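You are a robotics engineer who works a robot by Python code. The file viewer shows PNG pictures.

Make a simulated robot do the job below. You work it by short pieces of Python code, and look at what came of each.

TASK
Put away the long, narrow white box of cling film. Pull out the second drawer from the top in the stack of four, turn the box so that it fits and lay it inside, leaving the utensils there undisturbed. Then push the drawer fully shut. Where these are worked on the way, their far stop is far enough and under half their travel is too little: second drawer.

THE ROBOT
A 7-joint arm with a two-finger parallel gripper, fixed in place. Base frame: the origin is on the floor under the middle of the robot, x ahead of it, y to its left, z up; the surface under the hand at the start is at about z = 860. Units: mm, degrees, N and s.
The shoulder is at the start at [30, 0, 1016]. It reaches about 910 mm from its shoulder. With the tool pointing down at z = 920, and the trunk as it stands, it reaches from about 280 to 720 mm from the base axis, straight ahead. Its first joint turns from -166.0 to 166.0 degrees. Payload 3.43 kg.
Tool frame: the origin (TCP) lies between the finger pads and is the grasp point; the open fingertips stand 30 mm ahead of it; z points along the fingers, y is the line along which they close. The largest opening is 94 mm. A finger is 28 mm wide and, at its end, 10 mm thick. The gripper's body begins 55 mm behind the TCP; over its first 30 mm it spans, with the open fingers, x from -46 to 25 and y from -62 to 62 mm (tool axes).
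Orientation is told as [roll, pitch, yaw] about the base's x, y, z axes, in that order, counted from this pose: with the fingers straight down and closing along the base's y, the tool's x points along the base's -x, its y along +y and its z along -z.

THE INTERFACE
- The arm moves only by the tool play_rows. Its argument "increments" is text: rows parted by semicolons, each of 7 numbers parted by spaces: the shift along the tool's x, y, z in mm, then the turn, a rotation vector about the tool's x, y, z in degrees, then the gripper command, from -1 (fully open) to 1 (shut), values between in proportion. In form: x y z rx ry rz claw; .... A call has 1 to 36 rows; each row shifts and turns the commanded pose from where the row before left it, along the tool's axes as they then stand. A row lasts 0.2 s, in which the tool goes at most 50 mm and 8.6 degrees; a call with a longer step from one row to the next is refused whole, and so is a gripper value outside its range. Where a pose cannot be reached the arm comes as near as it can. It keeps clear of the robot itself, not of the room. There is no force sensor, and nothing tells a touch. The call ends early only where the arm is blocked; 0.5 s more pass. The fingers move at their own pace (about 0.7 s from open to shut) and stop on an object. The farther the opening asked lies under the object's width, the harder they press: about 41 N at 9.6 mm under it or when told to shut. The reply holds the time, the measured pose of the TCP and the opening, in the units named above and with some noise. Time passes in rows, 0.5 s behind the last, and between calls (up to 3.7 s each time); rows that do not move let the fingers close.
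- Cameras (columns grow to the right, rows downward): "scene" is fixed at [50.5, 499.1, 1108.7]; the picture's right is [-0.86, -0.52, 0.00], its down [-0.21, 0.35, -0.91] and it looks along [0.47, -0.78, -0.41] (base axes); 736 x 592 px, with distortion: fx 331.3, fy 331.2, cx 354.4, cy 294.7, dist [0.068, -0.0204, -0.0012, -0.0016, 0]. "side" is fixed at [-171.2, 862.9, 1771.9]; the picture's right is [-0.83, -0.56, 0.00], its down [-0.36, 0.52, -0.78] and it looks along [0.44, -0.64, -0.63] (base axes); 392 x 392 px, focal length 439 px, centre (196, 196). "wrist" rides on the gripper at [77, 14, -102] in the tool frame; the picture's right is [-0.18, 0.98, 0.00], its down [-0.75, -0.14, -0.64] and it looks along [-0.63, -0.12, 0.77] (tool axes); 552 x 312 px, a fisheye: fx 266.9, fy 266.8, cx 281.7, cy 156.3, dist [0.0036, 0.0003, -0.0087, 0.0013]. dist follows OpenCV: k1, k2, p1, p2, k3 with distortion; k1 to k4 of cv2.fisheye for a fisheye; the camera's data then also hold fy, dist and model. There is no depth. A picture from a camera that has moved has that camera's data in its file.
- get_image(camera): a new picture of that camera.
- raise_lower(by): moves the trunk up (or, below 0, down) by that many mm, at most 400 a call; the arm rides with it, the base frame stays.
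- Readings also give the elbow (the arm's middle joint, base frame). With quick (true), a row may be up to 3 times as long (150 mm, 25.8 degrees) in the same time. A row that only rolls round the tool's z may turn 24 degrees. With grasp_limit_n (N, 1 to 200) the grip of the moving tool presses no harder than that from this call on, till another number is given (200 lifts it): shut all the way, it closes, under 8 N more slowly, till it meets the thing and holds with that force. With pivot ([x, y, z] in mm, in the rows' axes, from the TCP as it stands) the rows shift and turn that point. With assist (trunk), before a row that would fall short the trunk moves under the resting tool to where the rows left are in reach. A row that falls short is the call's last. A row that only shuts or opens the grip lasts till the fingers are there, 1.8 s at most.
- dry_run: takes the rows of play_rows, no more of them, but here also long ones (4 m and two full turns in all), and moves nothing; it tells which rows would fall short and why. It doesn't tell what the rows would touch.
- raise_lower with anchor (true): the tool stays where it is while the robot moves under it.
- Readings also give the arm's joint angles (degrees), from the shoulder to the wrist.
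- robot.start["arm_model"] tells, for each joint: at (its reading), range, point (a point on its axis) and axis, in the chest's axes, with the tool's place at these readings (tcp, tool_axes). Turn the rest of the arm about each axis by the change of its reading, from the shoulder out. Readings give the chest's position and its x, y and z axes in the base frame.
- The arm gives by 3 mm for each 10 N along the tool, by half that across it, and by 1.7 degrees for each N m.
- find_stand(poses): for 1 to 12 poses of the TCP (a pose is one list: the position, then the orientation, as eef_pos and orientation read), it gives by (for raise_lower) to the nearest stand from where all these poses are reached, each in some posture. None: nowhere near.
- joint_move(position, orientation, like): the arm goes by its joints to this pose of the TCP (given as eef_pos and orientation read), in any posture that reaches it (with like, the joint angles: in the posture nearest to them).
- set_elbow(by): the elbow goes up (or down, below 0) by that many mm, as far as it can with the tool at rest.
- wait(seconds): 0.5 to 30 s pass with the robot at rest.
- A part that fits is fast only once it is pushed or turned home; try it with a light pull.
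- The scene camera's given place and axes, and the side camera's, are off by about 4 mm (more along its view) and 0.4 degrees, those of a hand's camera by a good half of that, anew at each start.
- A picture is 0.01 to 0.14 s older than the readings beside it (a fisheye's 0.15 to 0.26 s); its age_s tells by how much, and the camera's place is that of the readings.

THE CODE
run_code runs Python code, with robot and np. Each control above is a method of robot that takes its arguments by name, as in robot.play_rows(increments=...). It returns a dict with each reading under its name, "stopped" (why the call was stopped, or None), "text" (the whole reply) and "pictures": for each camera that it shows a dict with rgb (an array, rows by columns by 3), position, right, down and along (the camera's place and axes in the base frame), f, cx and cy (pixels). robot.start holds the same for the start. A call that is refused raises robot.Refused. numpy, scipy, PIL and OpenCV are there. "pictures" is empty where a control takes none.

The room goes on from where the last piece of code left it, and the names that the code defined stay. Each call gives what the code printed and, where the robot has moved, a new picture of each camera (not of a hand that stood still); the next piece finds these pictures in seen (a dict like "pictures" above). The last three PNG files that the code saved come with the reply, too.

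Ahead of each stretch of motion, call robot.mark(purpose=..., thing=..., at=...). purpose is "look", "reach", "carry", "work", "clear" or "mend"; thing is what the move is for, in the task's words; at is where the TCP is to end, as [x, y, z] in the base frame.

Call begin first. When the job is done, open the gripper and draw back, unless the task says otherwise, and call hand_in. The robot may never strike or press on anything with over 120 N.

Request:
begin()

```text
The code runs in /workdir/runs/start0.
clock: 0.0
eef_pos: [367.5, -330.2, 1112.9]
orientation: [0.0, -0.1, 0.1]
grip_width: 94.0
joint angles: [43.9, 16.1, -0.6, 86.8, 0.2, 77.1, -44.6]
elbow: [126.0, -97.8, 1355.7]
trunk travel left (down, up): [-25.0, 565.0]
chest position: [-0.1, 0.2, 1015.5]
chest axes: [[1.0, 0.0, -0.0002], [0.0, 1.0, 0.0001], [0.0002, -0.0001, 1.0]]
at 0 s; pictures: scene, wrist, side
```

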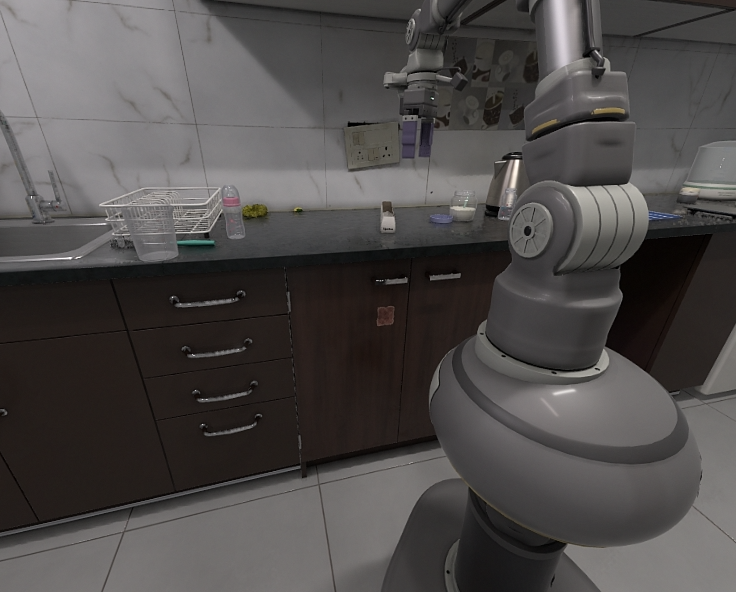

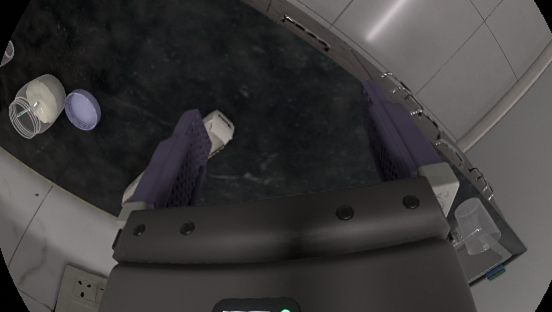

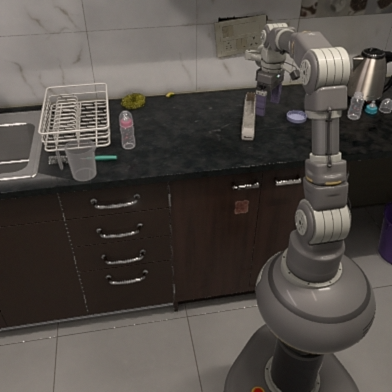

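```python
from PIL import Image
import cv2, json
print(robot.start.keys())
for k,v in robot.start.items():
    if k!='pictures': print(k, v)
P=robot.start['pictures']
for c,p in P.items():
    print(c,{k:v for k,v in p.items() if k!='rgb'})
    Image.fromarray(p['rgb']).save(f'{c}0.png')
def crop(rgb,x0,y0,x1,y1,s,name,gamma=1.0):
    a=rgb[y0:y1,x0:x1].astype(np.float32)/255
    a=(np.clip(a,0,1)**gamma*255).astype(np.uint8)
    a=cv2.resize(a,None,fx=s,fy=s,interpolation=cv2.INTER_CUBIC)
    Image.fromarray(a).save(name)
crop(P['scene']['rgb'],100,230,430,500,4,'a.png',0.6)
crop(P['scene']['rgb'],340,170,500,300,7,'b.png',0.7)
crop(P['side']['rgb'],30,60,330,330,4,'c.png',0.6)
```

```text
dict_keys(['stopped', 'text', 'clock', 'eef_pos', 'orientation', 'grip_width', 'joint angles', 'elbow', 'trunk travel left (down, up)', 'chest position', 'chest axes', 'pictures', 'arm_model'])
stopped None
text clock: 0.0
eef_pos: [367.5, -330.2, 1112.9]
orientation: [0.0, -0.1, 0.1]
grip_width: 94.0
joint angles: [43.9, 16.1, -0.6, 86.8, 0.2, 77.1, -44.6]
elbow: [126.0, -97.8, 1355.7]
trunk travel left (down, up): [-25.0, 565.0]
chest position: [-0.1, 0.2, 1015.5]
chest axes: [[1.0, 0.0, -0.0002], [0.0, 1.0, 0.0001], [0.0002, -0.0001, 1.0]]
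clock 0.0
eef_pos [367.5, -330.2, 1112.9]
orientation [0.0, -0.1, 0.1]
grip_width 94.0
joint angles [43.9, 16.1, -0.6, 86.8, 0.2, 77.1, -44.6]
elbow [126.0, -97.8, 1355.7]
trunk travel left (down, up) [-25.0, 565.0]
chest position [-0.1, 0.2, 1015.5]
chest axes [[1.0, 0.0, -0.0002], [0.0, 1.0, 0.0001], [0.0002, -0.0001, 1.0]]
arm_model {'at': [43.89, 16.09, -0.65, 86.76, 0.19, 77.15, -44.55], 'range': [[-164.0, 164.0], [-84.0, 118.0], [-147.0, 147.0], [2.0, 147.0], [-164.0, 164.0], [-115.0, 115.0], [-172.0, 172.0]], 'point': [[29.9, 0.1, -165.4], [29.8, 0.1, 0.2], [51.6, -20.8, 105.2], [128.1, -95.1, 339.6], [208.9, -174.4, 352.3], [367.6, -330.7, 301.6], [367.6, -330.7, 231.6]], 'axis': [[0.0002, -0.0001, -1.0], [0.6933, 0.7207, 0.0], [0.1995, -0.192, 0.9609], [0.7011, 0.7131, -0.0031], [0.6948, -0.684, -0.2222], [0.7016, 0.7126, 0.0001], [0.0002, -0.0002, -1.0]], 'slides': [False, False, False, False, False, False, False], 'tcp': [367.7, -330.7, 96.6], 'tool_axes': [[-1.0, 0.0, -0.0002], [0.0, 1.0, -0.0002], [0.0002, -0.0002, -1.0]]}
scene {'position': array([  50.5,  499.1, 1108.7]), 'right': array([-0.8565, -0.5162,  0.    ]), 'down': array([-0.2099,  0.3482, -0.9136]), 'along': array([ 0.4716, -0.7825, -0.4066]), 'f': 331.3, 'cx': 354.4, 'cy': 294.7, 'fy': 331.2, 'dist': array([ 0.068 , -0.0204, -0.0012, -0.0016,  0.    ]), 'model': 'radial', 'age_s': 0.097}
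wrist {'position': array([ 292.2, -317. , 1213.5]), 'right': array([0.1838, 0.983 , 0.0016]), 'down': array([ 0.7537, -0.142 ,  0.6416]), 'along': array([ 0.631 , -0.1167, -0.7671]), 'f': 266.9, 'cx': 281.7, 'cy': 156.3, 'fy': 266.8, 'dist': array([ 0.0036,  0.0003, -0.0087,  0.0013]), 'model': 'fisheye', 'age_s': 0.228}
side {'position': array([-171.2,  862.9, 1771.9]), 'right': array([-0.8264, -0.5631,  0.    ]), 'down': array([-0.3556,  0.5219, -0.7753]), 'along': array([ 0.4366, -0.6407, -0.6315]), 'f': 439.3, 'cx': 196.0, 'cy': 196.0, 'age_s': 0.103}
at 0 s; pictures: a.png, b.png, c.png
```

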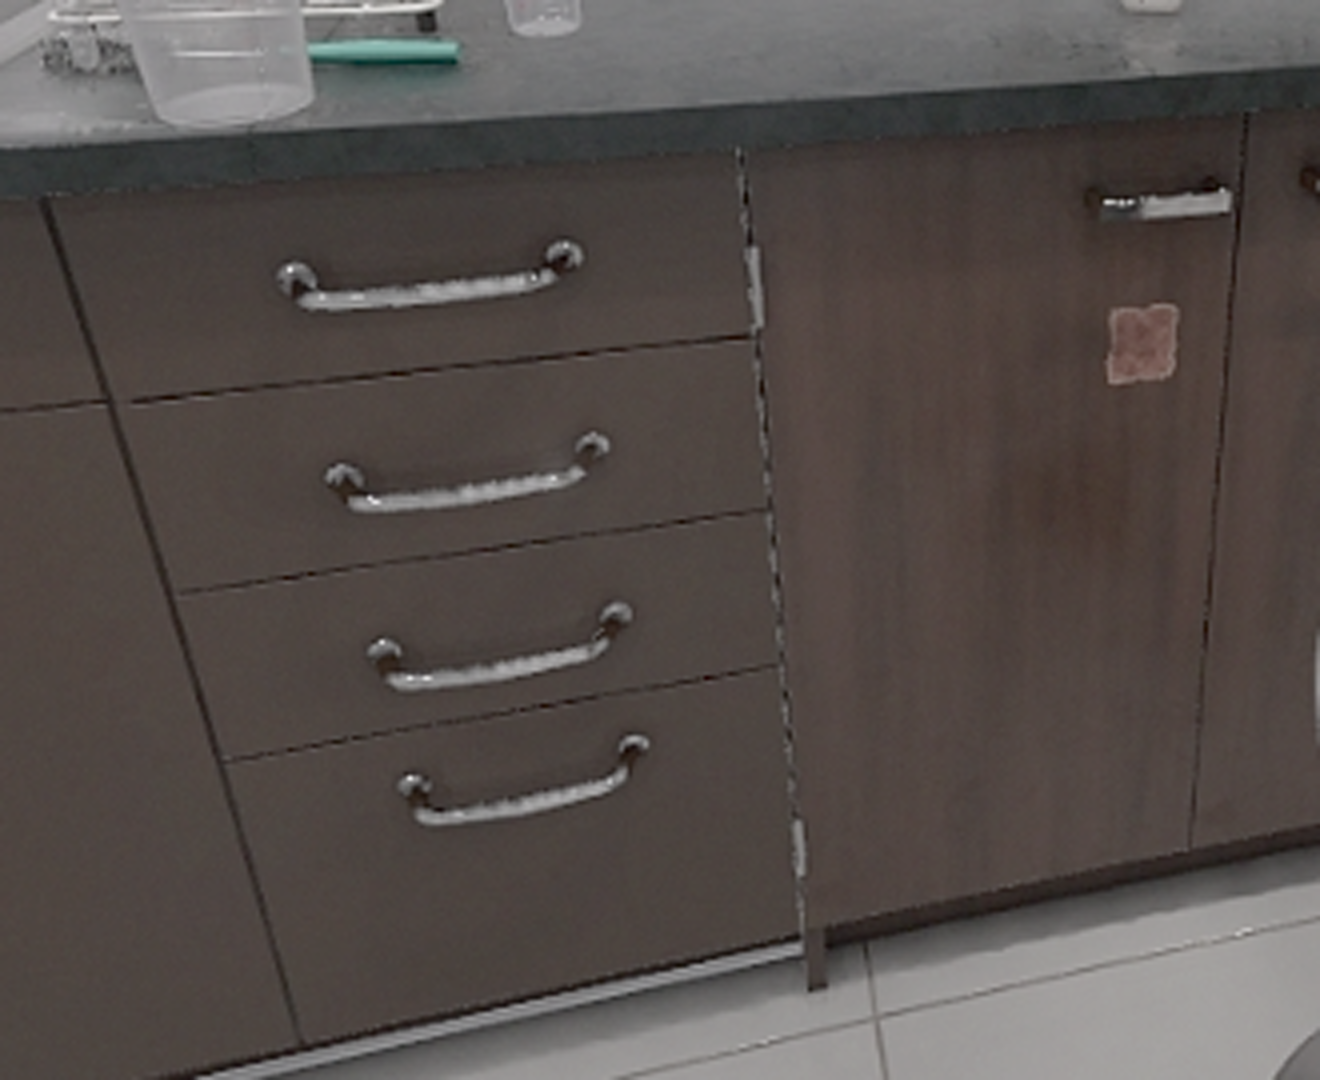

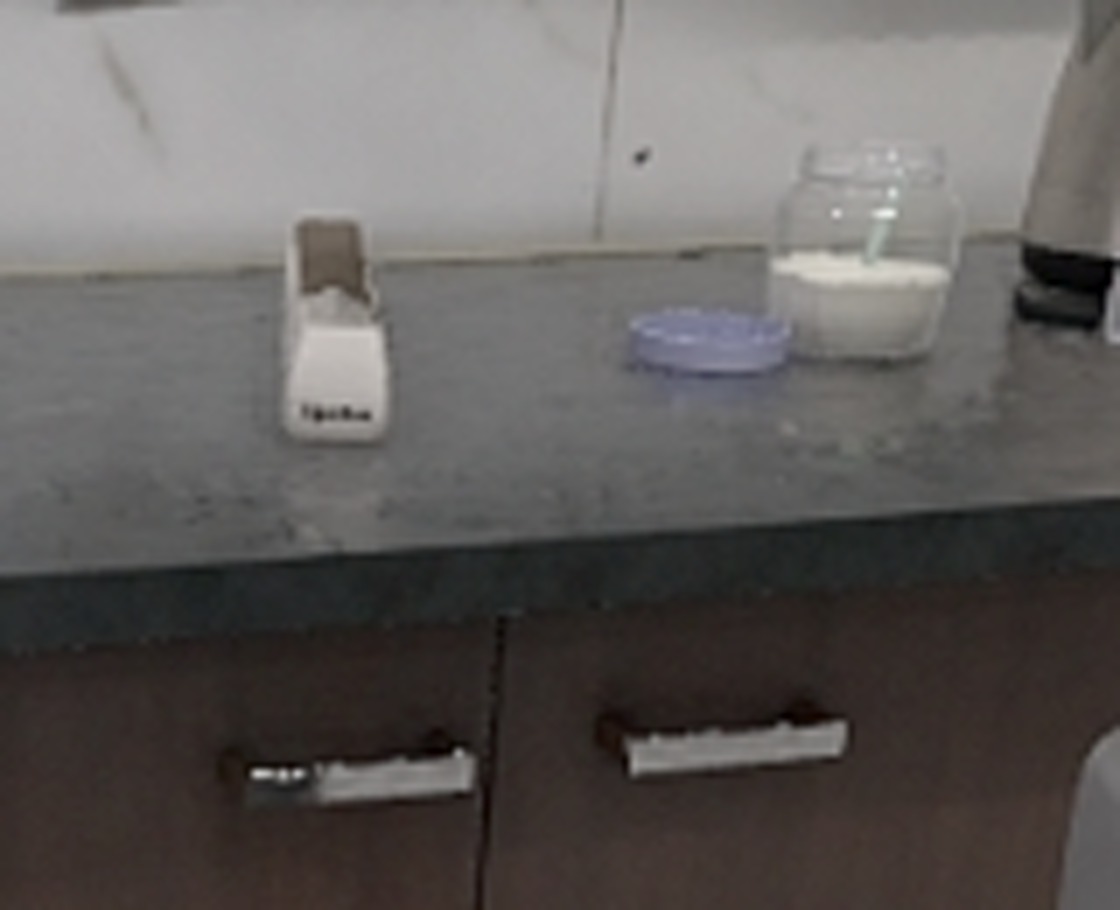

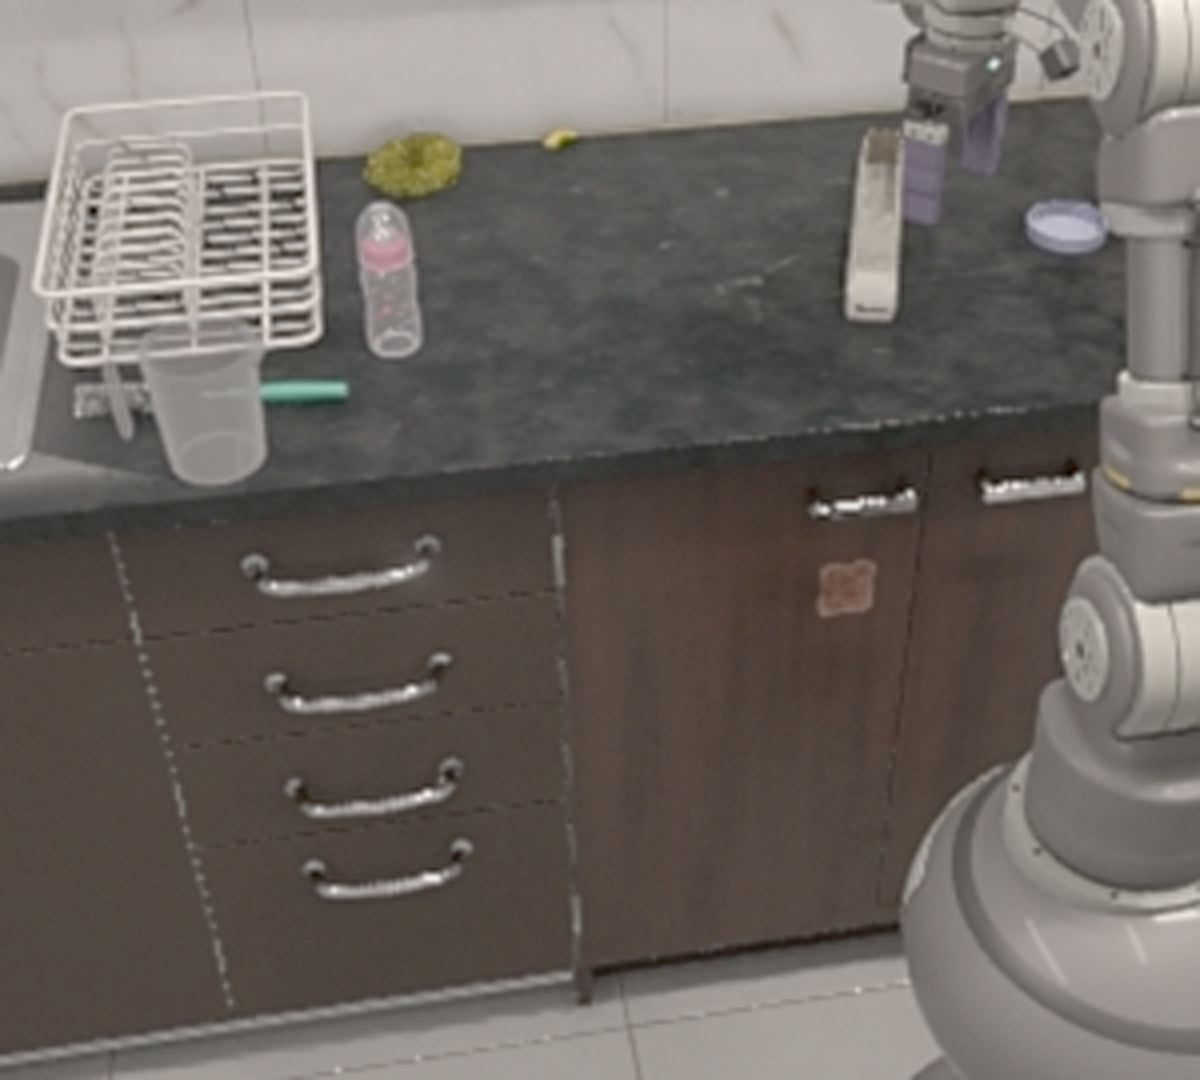

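```python
from scipy.spatial.transform import Rotation as Rot
np.set_printoptions(precision=1,suppress=True,linewidth=150)
def camK(p): return np.array([[p['f'],0,p['cx']],[0,p.get('fy',p['f']),p['cy']],[0,0,1.]])
def camR(p): return np.array([p['right'],p['down'],p['along']],float)
def ray(p,u,v):
    pt=np.array([[[u,v]]],float)
    m=p.get('model')
    if m=='fisheye': n=cv2.fisheye.undistortPoints(pt,camK(p),np.array(p['dist'],float))[0,0]
    elif m=='radial': n=cv2.undistortPointsIter(pt,camK(p),np.array(p['dist'],float),None,None,(3,100,1e-9))[0,0]
    else: n=np.array([(u-p['cx'])/p['f'],(v-p['cy'])/p['f']])
    d=camR(p).T@np.array([n[0],n[1],1.]); return np.array(p['position'],float), d/np.linalg.norm(d)
def proj(p,X):
    X=np.atleast_2d(np.array(X,float)); c=(X-p['position'])@camR(p).T
    m=p.get('model')
    if m=='fisheye':
        r=np.hypot(c[:,0],c[:,1]); th=np.arctan2(r,c[:,2]); k=p['dist']
        td=th*(1+k[0]*th**2+k[1]*th**4+k[2]*th**6+k[3]*th**8)
        return np.c_[p['f']*td*c[:,0]/r+p['cx'],p['fy']*td*c[:,1]/r+p['cy']]
    if m=='radial': return cv2.projectPoints(c,np.zeros(3),np.zeros(3),camK(p),np.array(p['dist'],float))[0][:,0]
    return np.c_[p['f']*c[:,0]/c[:,2]+p['cx'],p['f']*c[:,1]/c[:,2]+p['cy']]
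def tri(*rays):
    A=np.zeros((3,3));b=np.zeros(3)
    for o,d in rays:
        M=np.eye(3)-np.outer(d,d);A+=M;b+=M@o
    X=np.linalg.solve(A,b)
    return X,[round(float(np.linalg.norm(np.cross(X-o,d))),1) for o,d in rays]
def onz(p,u,v,z):
    o,d=ray(p,u,v); return o+d*(z-o[2])/d[2]
def onplane(p,u,v,p0,n):
    o,d=ray(p,u,v); return o+d*np.dot(p0-o,n)/np.dot(d,n)
def cc(x0,y0,s):
    return lambda u,v:(x0+(u+0.5)/s-0.5,y0+(v+0.5)/s-0.5)
A=cc(100,230,4);B=cc(340,170,7);C=cc(30,60,4)
S,D,W=P['scene'],P['side'],P['wrist']
pts={'h1L':((295,279),(254,568)),'h1R':((564,256),(428,546)),'h2L':((343,479),(275,685)),'h2R':((592,446),(440,663)),
'h3L':((384,653),(294,789)),'h3R':((616,616),(451,769)),'h4L':((414,787),(313,869)),'h4R':((633,746),(461,850)),
'bar2L':((362,503),(290,705)),'bar2M':((470,494),(362,698)),'bar2R':((574,476),(428,685)),
'd12L':((110,402),(138,639)),'d12R':((755,337),(559,591)),'d23L':((175,594),(169,749)),'d23R':((770,510),(565,701)),
'd34L':((224,762),(194,849)),'d34R':((780,666),(569,800)),'foot':((817,991),(584,1003)),'stick':((1143,344),(846,588)),'teal':((458,50),(347,390))}
for k,(a,c) in pts.items():
    print(k,*tri(ray(S,*A(*a)),ray(D,*C(*c))))
print('counter edge')
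for a in [(0,150),(400,128),(740,103),(1300,65)]: print(onz(S,*A(*a),860))
for a in [(0,520),(400,472),(740,441),(1090,402)]: print(onz(D,*C(*a),860))
print('box')
for b,c in [((288,438),(847,320)),((386,438),(893,321)),((336,413),(871,308)),((300,220),(868,130)),((358,220),(900,130))]:
    print(*tri(ray(S,*B(*b)),ray(D,*C(*c))), onz(S,*B(*b),860),onz(D,*C(*c),860))
crop(W['rgb'],100,80,280,230,7,'a.png',0.8)
crop(D['rgb'],225,80,275,150,16,'b.png',0.9)
crop(W['rgb'],260,0,552,312,4,'c.png',0.6)
```

```text
h1L [807.5  83.9 767.8] [6.0, 6.0]
h1R [706.6 -31.7 762.1] [7.0, 7.0]
h2L [806.9  85.3 625.8] [5.5, 5.5]
h2R [702.  -26.6 623.3] [6.6, 6.6]
h3L [805.7  86.7 485.7] [5.0, 5.0]
h3R [695.  -19.5 487.6] [6.1, 6.1]
h4L [791.5  94.1 380.3] [6.2, 6.2]
h4R [681.9  -7.8 384.5] [6.5, 6.5]
bar2L [782.9  91.  618.2] [4.8, 4.8]
bar2M [735.8  46.3 616. ] [6.4, 6.4]
bar2R [701.4  -7.5 609.9] [6.0, 6.0]
d12L [888.2 162.8 699.1] [6.6, 6.6]
d12R [ 629.3 -119.   684.6] [8.1, 8.1]
d23L [884.1 162.2 558.4] [6.8, 6.8]
d23R [ 623.1 -112.2  547.6] [8.2, 8.2]
d34L [875.4 167.5 425.8] [6.3, 6.3]
d34R [614.5 -99.8 418.6] [8.7, 8.7]
foot [581.4 -72.6 127.4] [8.0, 8.0]
stick [ 439.7 -345.9  624.3] [5.5, 5.5]
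teal [813.  -59.5 876.3] [7.2, 7.2]
counter edge
[888.7 180.9 860. ]
[745.4  44.6 860. ]
[613.2 -96.6 860. ]
[ 343.9 -361.1  860. ]
[938.4 223.3 860. ]
[706.1 -16.1 860. ]
[ 487.3 -220.7  860. ]
[ 255.7 -452.1  860. ]
box
[ 515.8 -448.7  859.1] [6.5, 6.5] [ 520.4 -443.3  860. ] [ 509.1 -449.8  860. ]
[ 478.8 -474.6  858. ] [6.5, 6.5] [ 482. -466.  860.] [ 471.1 -473.5  860. ]
[ 501.  -467.9  868.3] [6.8, 6.8] [ 523.7 -499.9  860. ] [ 500.6 -482.5  860. ]
[ 653.2 -729.7  909.7] [6.3, 6.3] [  811.7 -1034.7   860. ] [ 694.5 -823.9  860. ]
[ 626.1 -751.2  908.8] [7.2, 7.2] [  776.  -1055.3   860. ] [ 663.8 -844.7  860. ]
at 0 s; pictures: a.png, b.png, c.png
```

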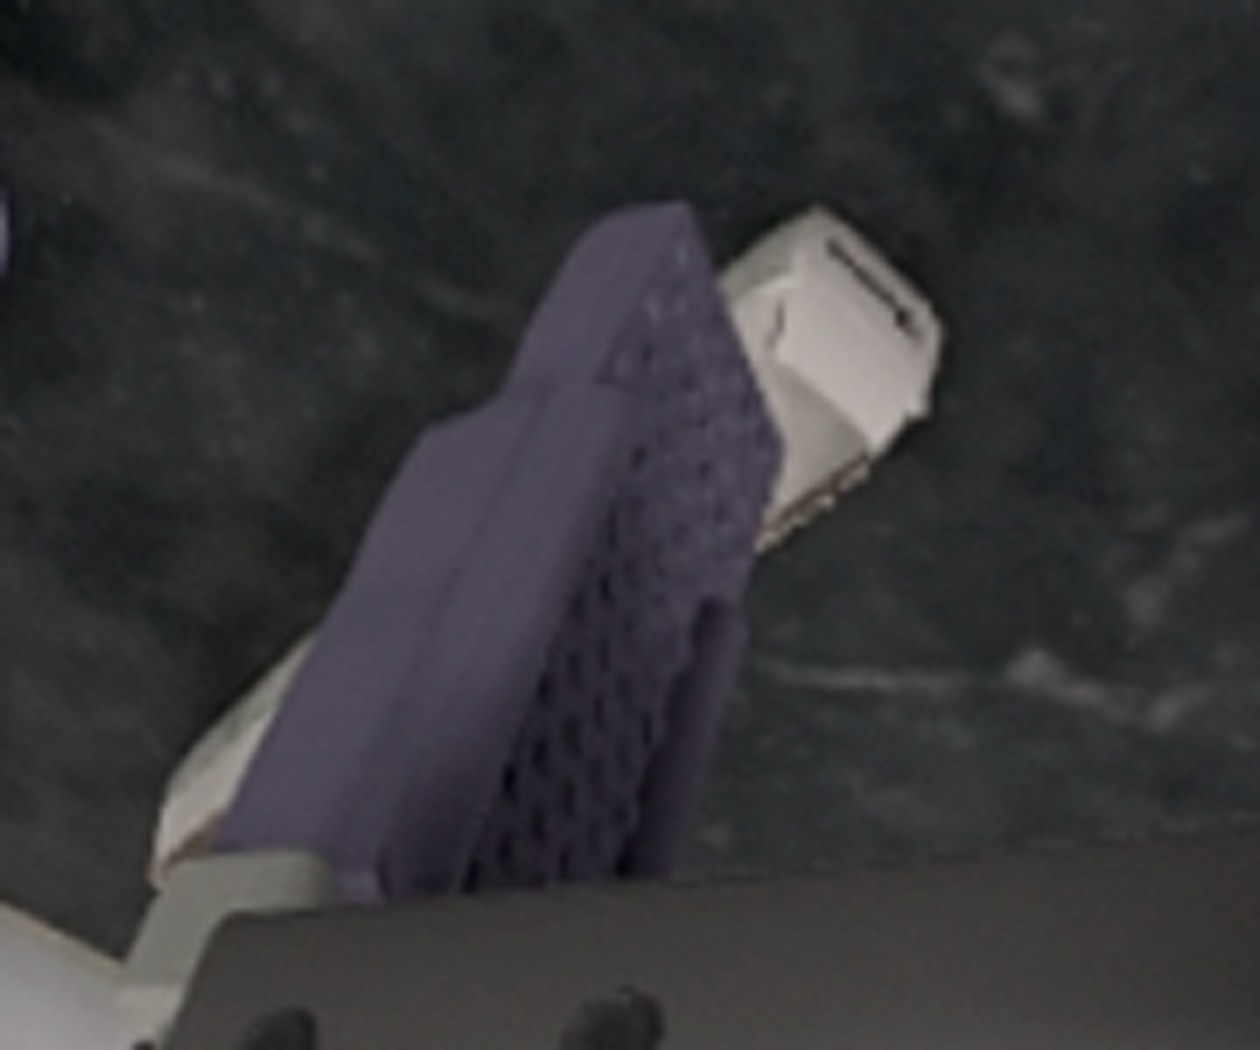

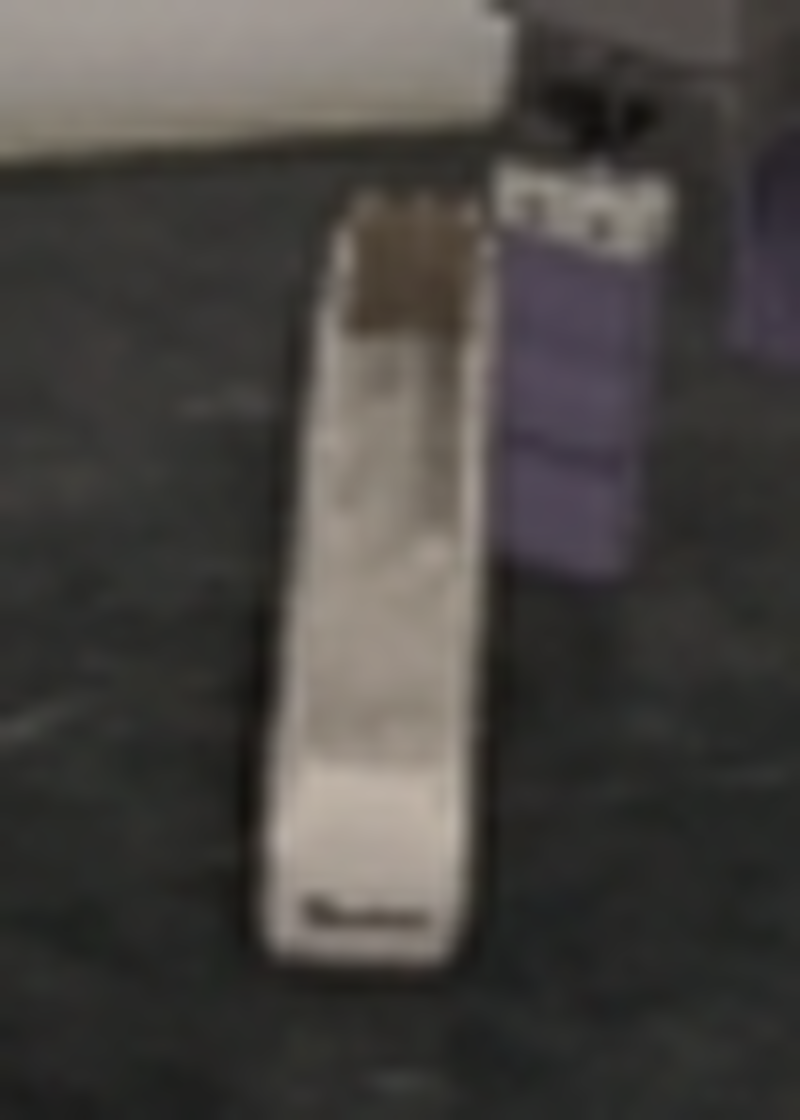

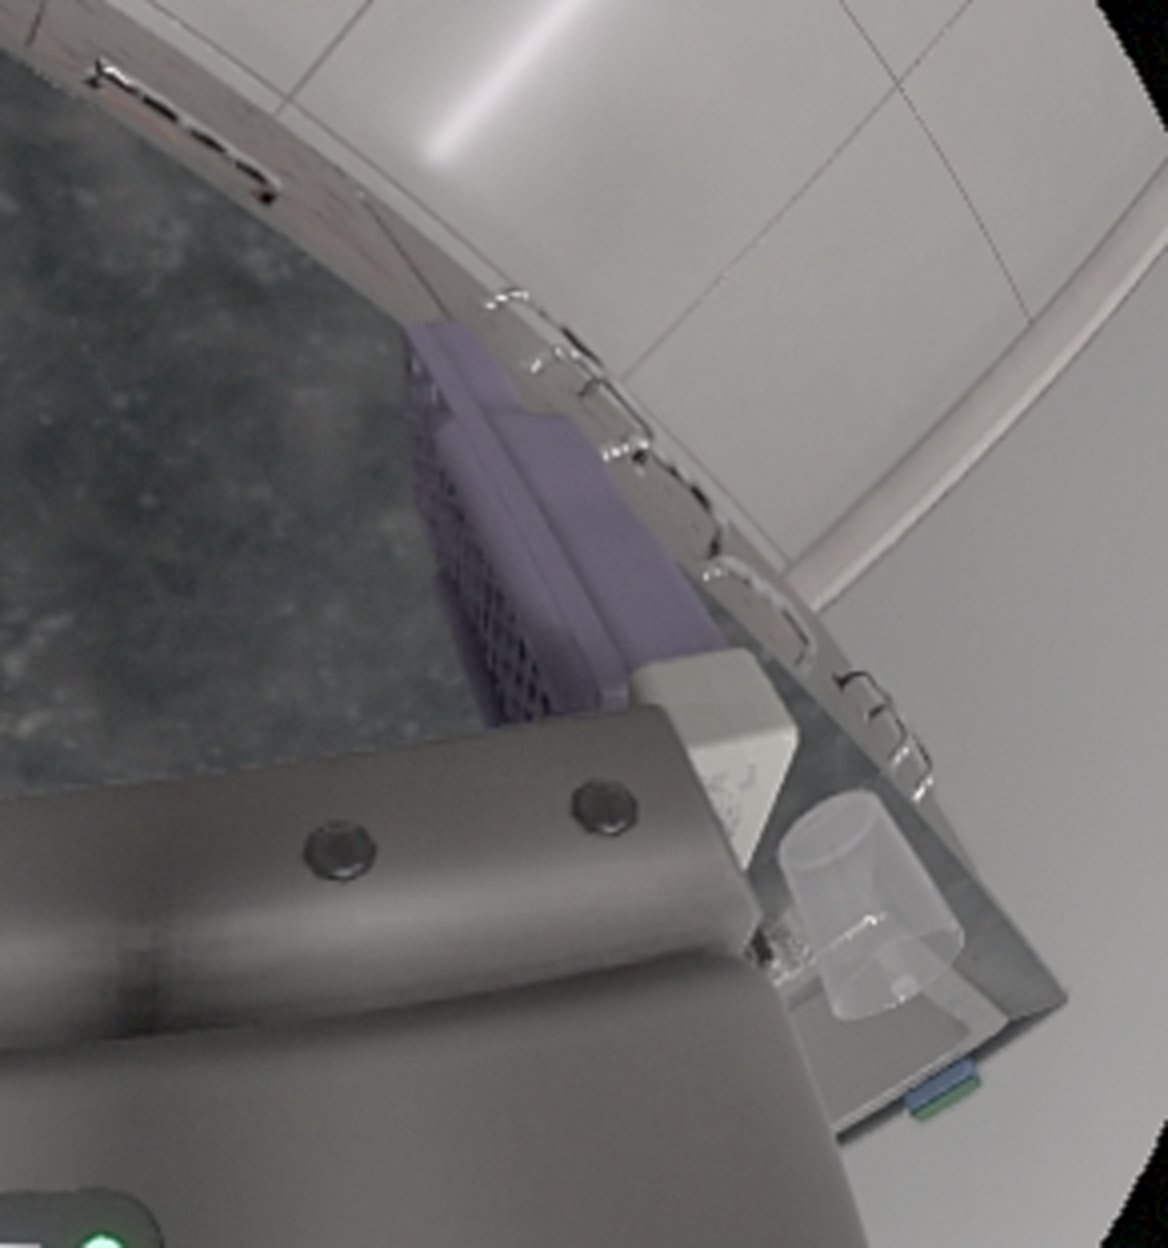

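```python
def avg(cam,n=8):
    ims=[]
    for i in range(n):
        r=robot.get_image(camera=cam); p=r['pictures'][cam]; ims.append(p['rgb'].astype(np.float32))
    q=dict(p); q['rgb']=np.clip(np.mean(ims,0),0,255); return q
S0=avg('scene');D0=avg('side');W0=avg('wrist')
print(W0['position'],W0['along'])
crop(S0['rgb'],375,60,475,180,10,'a.png',0.7)
crop(D0['rgb'],240,50,300,130,14,'b.png',0.7)
crop(W0['rgb'],260,0,470,180,6,'c.png',0.7)
print(robot.get_image(camera='side')['text'])
```

```text
[ 292.2 -317.  1213.5] [ 0.6 -0.1 -0.8]
taken
at 0 s; pictures: a.png, b.png, c.png
```

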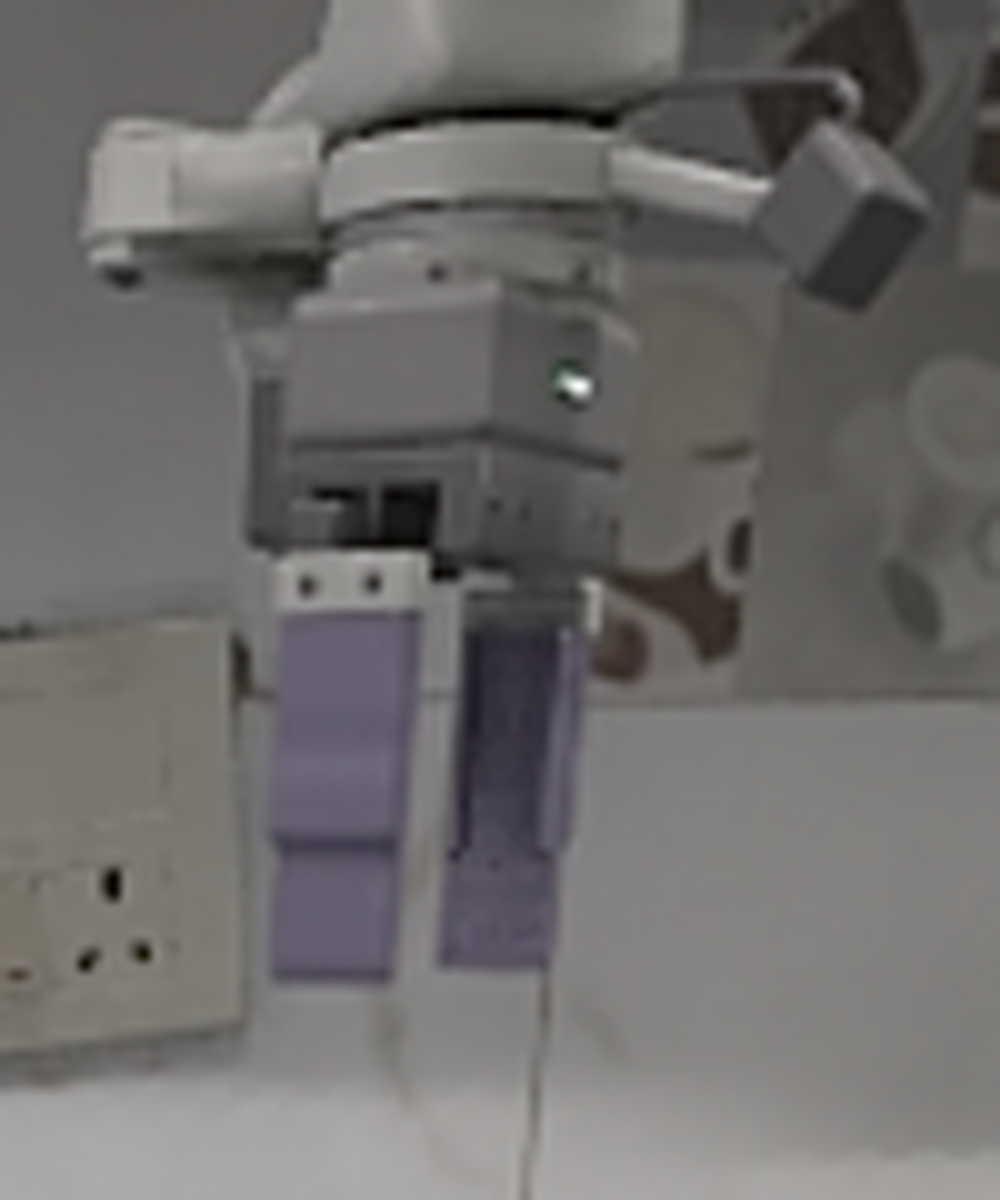

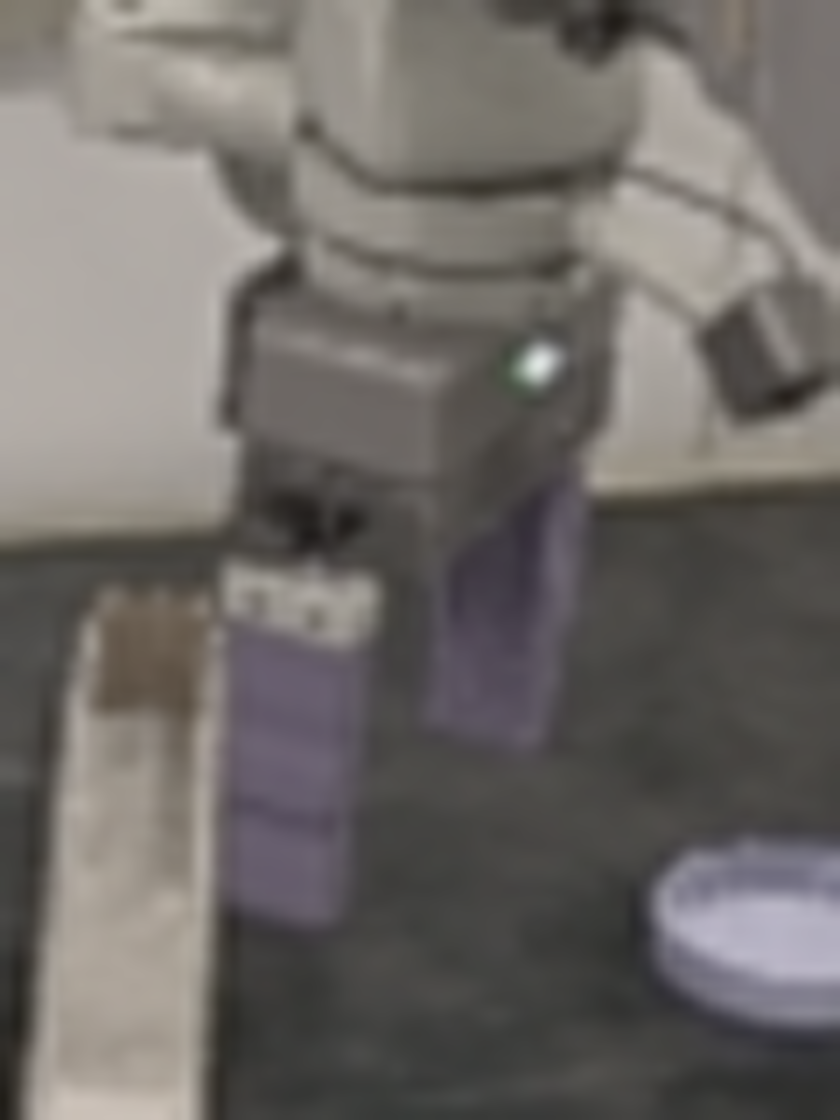

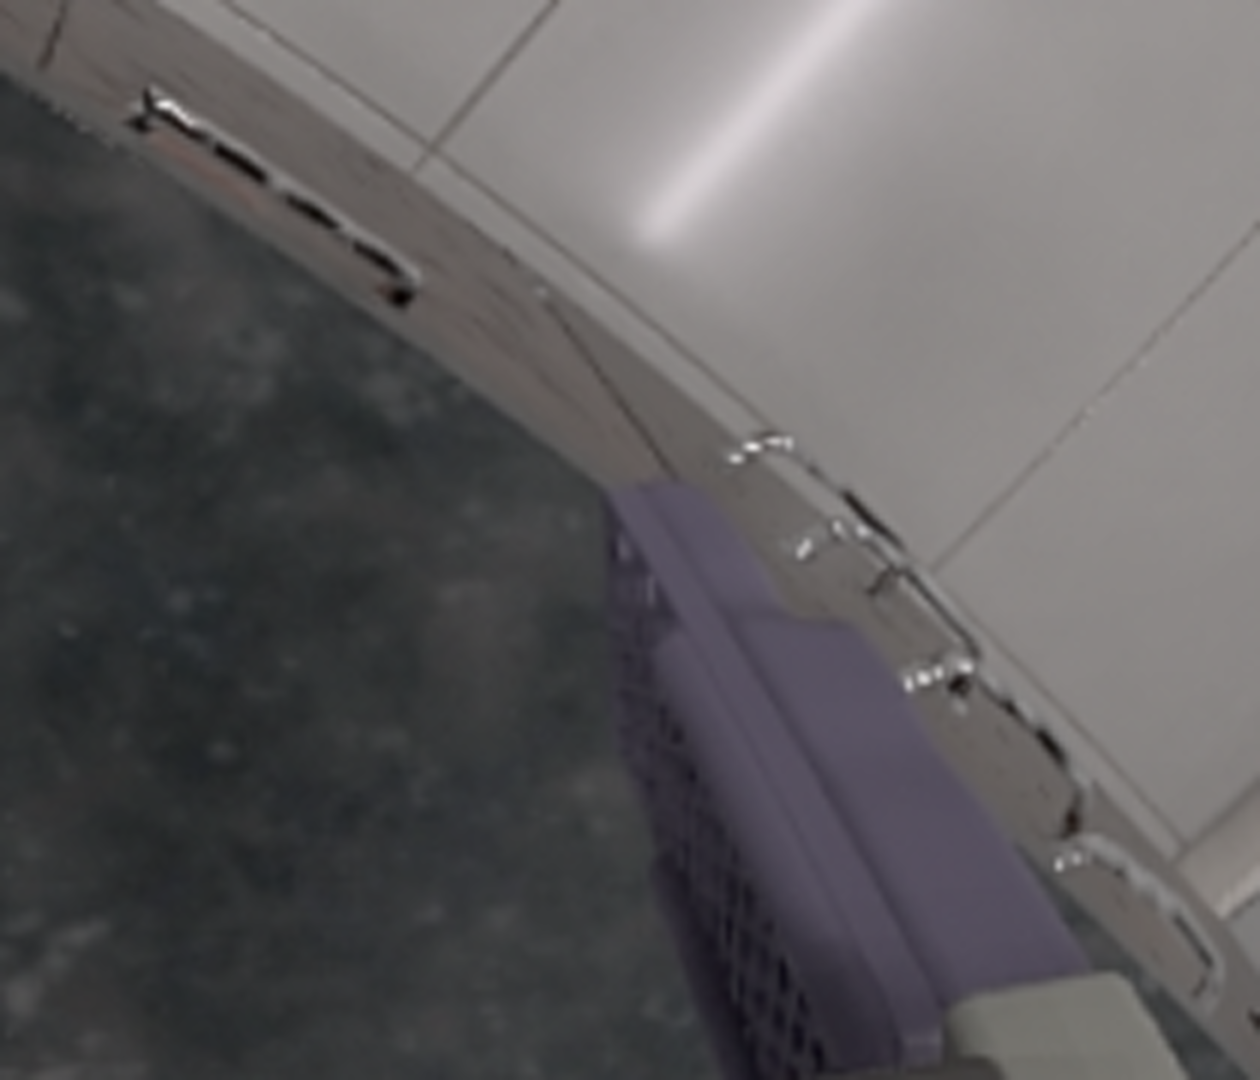

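```python
from scipy.optimize import least_squares
def adj(p,d):
    q=dict(p); R=Rot.from_rotvec(np.radians(d[3:6])).as_matrix()
    q['position']=np.array(p['position'],float)+d[:3]
    for k in('right','down','along'): q[k]=R@np.array(p[k],float)
    return q
def UN(X,a=45.):
    X=np.array(X,float);c,s=np.cos(np.radians(a)),np.sin(np.radians(a))
    return np.stack([X[...,0]*c+X[...,1]*s,-X[...,0]*s+X[...,1]*c,X[...,2]],-1)
def XY(U,a=45.): return UN(U,-a)
Wc=cc(260,0,6);Sa=cc(375,60,10);Da=cc(240,50,14)
obs={k:{'S':A(*a),'D':C(*c)} for k,(a,c) in pts.items() if not k.startswith('bar')}
for k,w in {'h4R':(730,460),'h3R':(797,552),'h4L':(872,592),'h2R':(907,686),'h2L':(1070,828),'h1R':(1060,865)}.items(): obs[k]['W']=Wc(*w)
obs['logo']={'S':B(336,413),'D':C(871,308),'W':cc(100,80,7)(875,290)}
obs['tile']={'S':A(877,1019),'D':C(632,1027)}
obs['lid']={'S':B(710,325),'D':C(1067,220)}
tcp=np.array([367.6,-330.4,1112.6])
known=[(tcp+[0,52,-30],{'S':Sa(333,978),'D':Da(276,917)}),(tcp+[0,-50,-30],{'S':Sa(493,966),'D':Da(481,740)})]
keys=list(obs)
cams0={'S':S,'D':D,'W':W}
X0=np.array([tri(*[ray(cams0[c],*uv) for c,uv in obs[k].items()])[0] for k in keys])
edgeS=[A(*a) for a in [(0,150),(400,128),(740,103),(1300,65)]]
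edgeD=[C(*a) for a in [(400,472),(740,441),(1090,402)]]
edgeW=[Wc(*a) for a in [(0,72),(200,200),(400,334),(600,485)]]
def res(x,show=False):
    cams={c:adj(cams0[c],x[6*i:6*i+6]) for i,c in enumerate('SDW')}
    a,nf,ne,zc=x[18:22]; X=x[22:].reshape(-1,3); r=[]
    for i,c in enumerate('SDW'):
        sg=(4,0.35) if c!='W' else (2,0.25)
        r+=list(x[6*i:6*i+3]/sg[0])+list(x[6*i+3:6*i+6]/sg[1])
    U=dict(zip(keys,UN(X,a)))
    for k,Xk in zip(keys,X):
        for c,uv in obs[k].items(): r+=list((proj(cams[c],Xk)[0]-uv)/(0.4 if c!='W' else 0.8))
        if k[0]=='h': r.append((U[k][1]-nf-3)/2)
        if k[0]=='d': r.append((U[k][1]-nf)/1)
    for k in ['h1','h2','h3','h4','d12','d23','d34']: r.append((U[k+'L'][2]-U[k+'R'][2])/1)
    for s in 'LR':
        for k in ['h2','h3','h4']: r.append((U[k+s][0]-U['h1'+s][0])/1.5)
        for k in ['d23','d34']: r.append((U[k+s][0]-U['d12'+s][0])/1.5)
    r.append(U['tile'][2]/5); r.append((zc-860)/4)
    for Xk,o in known:
        for c,uv in o.items(): r+=list((proj(cams[c],Xk)[0]-uv)/0.5)
    for c,E in (('S',edgeS),('D',edgeD),('W',edgeW)):
        for uv in E: r.append((UN(onz(cams[c],*uv,zc),a)[1]-ne)/(4 if c!='W' else 1.5))
    if show:
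        for k in keys: print(k,U[k])
    return np.array(r)
x0=np.r_[np.zeros(18),45,-515,-500,860,X0.ravel()]
sol=least_squares(res,x0,loss='soft_l1')
np.set_printoptions(precision=2)
print(sol.cost,sol.x[:18].reshape(3,6),sol.x[18:22]); r=res(sol.x,True); print(np.sort(np.abs(r))[-10:])
```

```text
25.5097255453259 [[-3.75 -0.44  0.59  0.01  0.18 -0.21]
 [-0.37 -0.82 -0.27  0.27  0.1   0.21]
 [ 0.92 -1.28  0.64  0.1  -0.07 -0.4 ]] [  44.61 -516.76 -493.12  858.79]
h1L [ 635.37 -513.22  759.03]
h1R [ 480.74 -512.34  759.3 ]
h2L [ 635.39 -512.09  614.65]
h2R [ 480.96 -514.    614.93]
h3L [ 635.78 -514.02  469.15]
h3R [ 481.25 -514.77  469.1 ]
h4L [ 635.46 -514.28  345.65]
h4R [ 481.48 -514.37  345.78]
d12L [ 750.17 -516.77  686.42]
d12R [ 365.03 -516.48  685.83]
d23L [ 748.56 -517.06  541.12]
d23R [ 364.8  -516.72  541.11]
d34L [ 749.34 -516.89  396.67]
d34R [ 365.73 -516.74  396.69]
foot [ 355.83 -562.53  -20.65]
stick [  79.03 -523.03  640.49]
teal [ 536.89 -611.14  871.84]
logo [  35.62 -658.32  873.86]
tile [ 306.81 -505.23    0.37]
lid [-207.88 -781.92  878.18]
[1.2  1.22 1.28 1.29 1.42 1.6  1.78 2.04 2.31 4.82]
at 0 s; pictures: none, as the robot has not moved
```

```python
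dS,dD,dW=sol.x[:18].reshape(3,6); ANG=44.6
S1,D1,W1=adj(S0,dS),adj(D0,dD),adj(W0,dW)
un=lambda X:UN(X,ANG); xy=lambda U:XY(U,ANG)
for k in ['bar2L','bar2M','bar2R']:
    print(k,un(onz(S1,*A(*pts[k][0]),615)),un(onz(D1,*C(*pts[k][1]),615)))
print(un(onz(W1,*Wc(1040,735),615)),un(onz(W1,*Wc(1010,705),615)),un(onz(W1,*Wc(1085,785),615)))
print('box')
for b,c in [((288,438),(847,320)),((386,438),(893,321)),((336,413),(871,308)),((300,220),(868,130)),((358,220),(900,130))]:
    print(*tri(ray(S1,*B(*b)),ray(D1,*C(*c))), onz(S1,*B(*b),859),onz(D1,*C(*c),859))
AM=robot.start['arm_model']
q0=np.array(AM['at']);PT=np.array(AM['point']);AX=np.array(AM['axis']);RG=np.array(AM['range'])
AX=AX/np.linalg.norm(AX,axis=1)[:,None]
def fk(q,chest=np.array([-0.1,0.2,1015.5]),allp=False):
    R=np.eye(3);t=np.zeros(3);ps=[]
    for i in range(7):
        ps.append(R@PT[i]+t+chest)
        Ri=Rot.from_rotvec(AX[i]*np.radians(q[i]-q0[i])).as_matrix()
        t=t+R@(PT[i]-Ri@PT[i]);R=R@Ri
    p=R@np.array(AM['tcp'])+t+chest; Rt=R@np.array(AM['tool_axes']).T
    return (p,Rt,np.array(ps)) if allp else (p,Rt)
R0=np.diag([-1.,1,-1])
def ori2R(o): return Rot.from_euler('xyz',o,degrees=True).as_matrix()@R0
def R2ori(R): return Rot.from_matrix(R@R0.T).as_euler('xyz',degrees=True)
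def ik(p,R,qi,chest=np.array([-0.1,0.2,1015.5]),w=0.01):
    def f(q):
        pp,RR=fk(q,chest); return np.r_[pp-p,np.degrees(Rot.from_matrix(RR@R.T).as_rotvec())*5,w*(q-qi)]
    s=least_squares(f,np.clip(qi,RG[:,0]+.1,RG[:,1]-.1),bounds=(RG[:,0],RG[:,1])); return s.x,np.linalg.norm(s.fun[:6])
eu=xy([1,0,0]);en=xy([0,1,0]);ez=np.array([0,0,1.])
def Rh(pitch,sgn,yaw=0):
    z=-en*np.cos(np.radians(pitch))-ez*np.sin(np.radians(pitch)); x=sgn*eu; y=np.cross(z,x)
    R=np.array([x,y,z]).T
    return R@Rot.from_euler('y',yaw*sgn,degrees=True).as_matrix()
for pitch in (0,15,25,35,45):
  for yaw in (0,15):
    for sgn in (1,-1):
        q=np.array([0,60,0,60,0,0,sgn*90.]);out=[]
        for n in (-475,-350,-250,-150,-75):
            q,e=ik(xy([558,n,615]),Rh(pitch,sgn,yaw),q); out.append((q.round(0),round(e,1)))
        print(pitch,yaw,sgn,out[0],out[2],out[4])
```

```text
bar2L [ 617.64 -478.97  615.  ] [ 623.78 -481.61  615.  ]
bar2M [ 553.46 -472.91  615.  ] [ 557.19 -479.09  615.  ]
bar2R [ 490.41 -478.46  615.  ] [ 494.99 -485.69  615.  ]
[ 565.73 -485.06  615.  ] [ 536.9  -485.18  615.  ] [ 614.44 -486.34  615.  ]
box
[ 503.75 -428.    863.59] [0.0, 0.0] [ 512.29 -445.3   859.  ] [ 507.15 -434.52  859.  ]
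[ 466.66 -451.92  863.24] [0.1, 0.1] [ 474.03 -468.28  859.  ] [ 469.51 -458.08  859.  ]
[ 488.95 -446.5   872.86] [0.4, 0.4] [ 515.33 -501.85  859.  ] [ 498.73 -466.8   859.  ]
[ 638.94 -704.31  912.52] [1.2, 1.2] [  798.34 -1031.57   859.  ] [ 690.65 -801.49  859.  ]
[ 611.86 -724.56  911.93] [0.2, 0.2] [  763.07 -1052.63   859.  ] [ 660.35 -822.19  859.  ]
0 0 1 (array([-19., 118.,   8.,  13.,  65., -71.,  43.]), np.float64(8.8)) (array([-35., 105.,  15.,  48.,  71., -96.,  60.]), np.float64(0.0)) (array([ -52.,  109.,   23.,   38.,   78., -108.,   56.]), np.float64(0.0))
0 0 -1 (array([ -19.,  118.,    8.,   13.,   65.,  -71., -137.]), np.float64(8.7)) (array([ -35.,  105.,   15.,   48.,   71.,  -96., -120.]), np.float64(0.0)) (array([ -52.,  109.,   23.,   38.,   78., -108., -123.]), np.float64(0.0))
0 15 1 (array([-12., 106.,  11.,  43.,  41., -73.,  62.]), np.float64(0.0)) (array([-27., 101.,  21.,  66.,  50., -98.,  67.]), np.float64(0.0)) (array([ -43.,  105.,   30.,   60.,   57., -109.,   64.]), np.float64(0.0))
0 15 -1 (array([ -12.,  106.,   11.,   43.,   41.,  -73., -117.]), np.float64(0.0)) (array([ -27.,  101.,   20.,   66.,   50.,  -98., -113.]), np.float64(0.0)) (array([ -43.,  105.,   30.,   60.,   57., -109., -116.]), np.float64(0.0))
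15 0 1 (array([-11., 105.,  23.,  36.,  57., -70.,  45.]), np.float64(0.0)) (array([-24.,  98.,  30.,  61.,  63., -94.,  60.]), np.float64(0.0)) (array([ -41.,  102.,   38.,   55.,   70., -105.,   62.]), np.float64(0.0))
15 0 -1 (array([ -11.,  105.,   23.,   36.,   57.,  -70., -135.]), np.float64(0.0)) (array([ -24.,   98.,   30.,   62.,   63.,  -94., -120.]), np.float64(0.0)) (array([ -41.,  102.,   38.,   55.,   70., -105., -118.]), np.float64(0.0))
15 15 1 (array([-12.,  96.,   8.,  57.,  49., -61.,  67.]), np.float64(0.0)) (array([-28.,  91.,  17.,  76.,  59., -83.,  74.]), np.float64(0.0)) (array([-43.,  95.,  26.,  71.,  69., -96.,  73.]), np.float64(0.0))
15 15 -1 (array([ -12.,   96.,    8.,   57.,   49.,  -61., -113.]), np.float64(0.0)) (array([ -28.,   91.,   17.,   76.,   59.,  -83., -106.]), np.float64(0.0)) (array([ -43.,   95.,   26.,   72.,   69.,  -96., -107.]), np.float64(0.0))
25 0 1 (array([ -9.,  98.,  23.,  44.,  64., -64.,  43.]), np.float64(0.0)) (array([-23.,  92.,  29.,  68.,  69., -85.,  61.]), np.float64(0.0)) (array([-38.,  96.,  36.,  63.,  77., -97.,  64.]), np.float64(0.0))
25 0 -1 (array([  -9.,   98.,   23.,   44.,   64.,  -64., -137.]), np.float64(0.0)) (array([ -23.,   92.,   29.,   68.,   69.,  -85., -119.]), np.float64(0.0)) (array([ -38.,   96.,   36.,   63.,   77.,  -97., -116.]), np.float64(0.0))
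25 15 1 (array([-11.,  90.,   6.,  61.,  54., -51.,  68.]), np.float64(0.0)) (array([-28.,  86.,  15.,  81.,  63., -72.,  77.]), np.float64(0.0)) (array([-42.,  89.,  24.,  78.,  74., -85.,  77.]), np.float64(0.0))
25 15 -1 (array([ -11.,   90.,    6.,   61.,   54.,  -51., -112.]), np.float64(0.0)) (array([ -28.,   86.,   15.,   81.,   63.,  -72., -103.]), np.float64(0.0)) (array([ -42.,   89.,   24.,   78.,   74.,  -85., -103.]), np.float64(0.0))
35 0 1 (array([-41., 110., -73.,  48.,  30.,  31., 172.]), np.float64(0.0)) (array([-76., 112., -73.,  72.,  46.,  39., 172.]), np.float64(0.0)) (array([-96., 118., -83.,  75.,  62.,  59., 172.]), np.float64(18.1))
35 0 -1 (array([-38., 104., -59.,  48.,   4.,  29.,   5.]), np.float64(0.0)) (array([-70., 100., -54.,  72.,   8.,  32.,  15.]), np.float64(0.0)) (array([-86.,  98., -52.,  70.,  10.,  48.,  23.]), np.float64(0.0))
35 15 1 (array([-10.,  86.,   6.,  64.,  60., -41.,  65.]), np.float64(0.0)) (array([-27.,  81.,  13.,  85.,  66., -61.,  78.]), np.float64(0.0)) (array([-41.,  83.,  22.,  83.,  77., -74.,  79.]), np.float64(0.0))
35 15 -1 (array([ -10.,   86.,    6.,   64.,   60.,  -41., -115.]), np.float64(0.0)) (array([ -27.,   81.,   13.,   85.,   66.,  -61., -102.]), np.float64(0.0)) (array([ -41.,   83.,   22.,   83.,   77.,  -74., -101.]), np.float64(0.0))
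45 0 1 (array([-33.,  98., -49.,  48.,   8.,  29., 172.]), np.float64(0.0)) (array([-68.,  97., -56.,  75.,  31.,  30., 172.]), np.float64(0.0)) (array([-92., 109., -73.,  75.,  57.,  53., 172.]), np.float64(0.0))
45 0 -1 (array([-33.,  98., -48.,  48.,   6.,  28.,  -7.]), np.float64(0.0)) (array([-64.,  92., -48.,  75.,  10.,  27.,   6.]), np.float64(0.0)) (array([-82.,  92., -47.,  75.,  12.,  40.,  17.]), np.float64(0.0))
45 15 1 (array([ -7.,  84.,   8.,  64.,  68., -31.,  57.]), np.float64(0.0)) (array([-23.,  77.,  15.,  88.,  67., -52.,  78.]), np.float64(0.0)) (array([-37.,  79.,  23.,  88.,  77., -64.,  81.]), np.float64(0.0))
45 15 -1 (array([  -7.,   84.,    8.,   64.,   68.,  -31., -123.]), np.float64(0.0)) (array([ -23.,   77.,   15.,   88.,   67.,  -52., -102.]), np.float64(0.0)) (array([-37.,  79.,  23.,  88.,  77., -64., -99.]), np.float64(0.0))
at 0 s; pictures: none, as the robot has not moved
```

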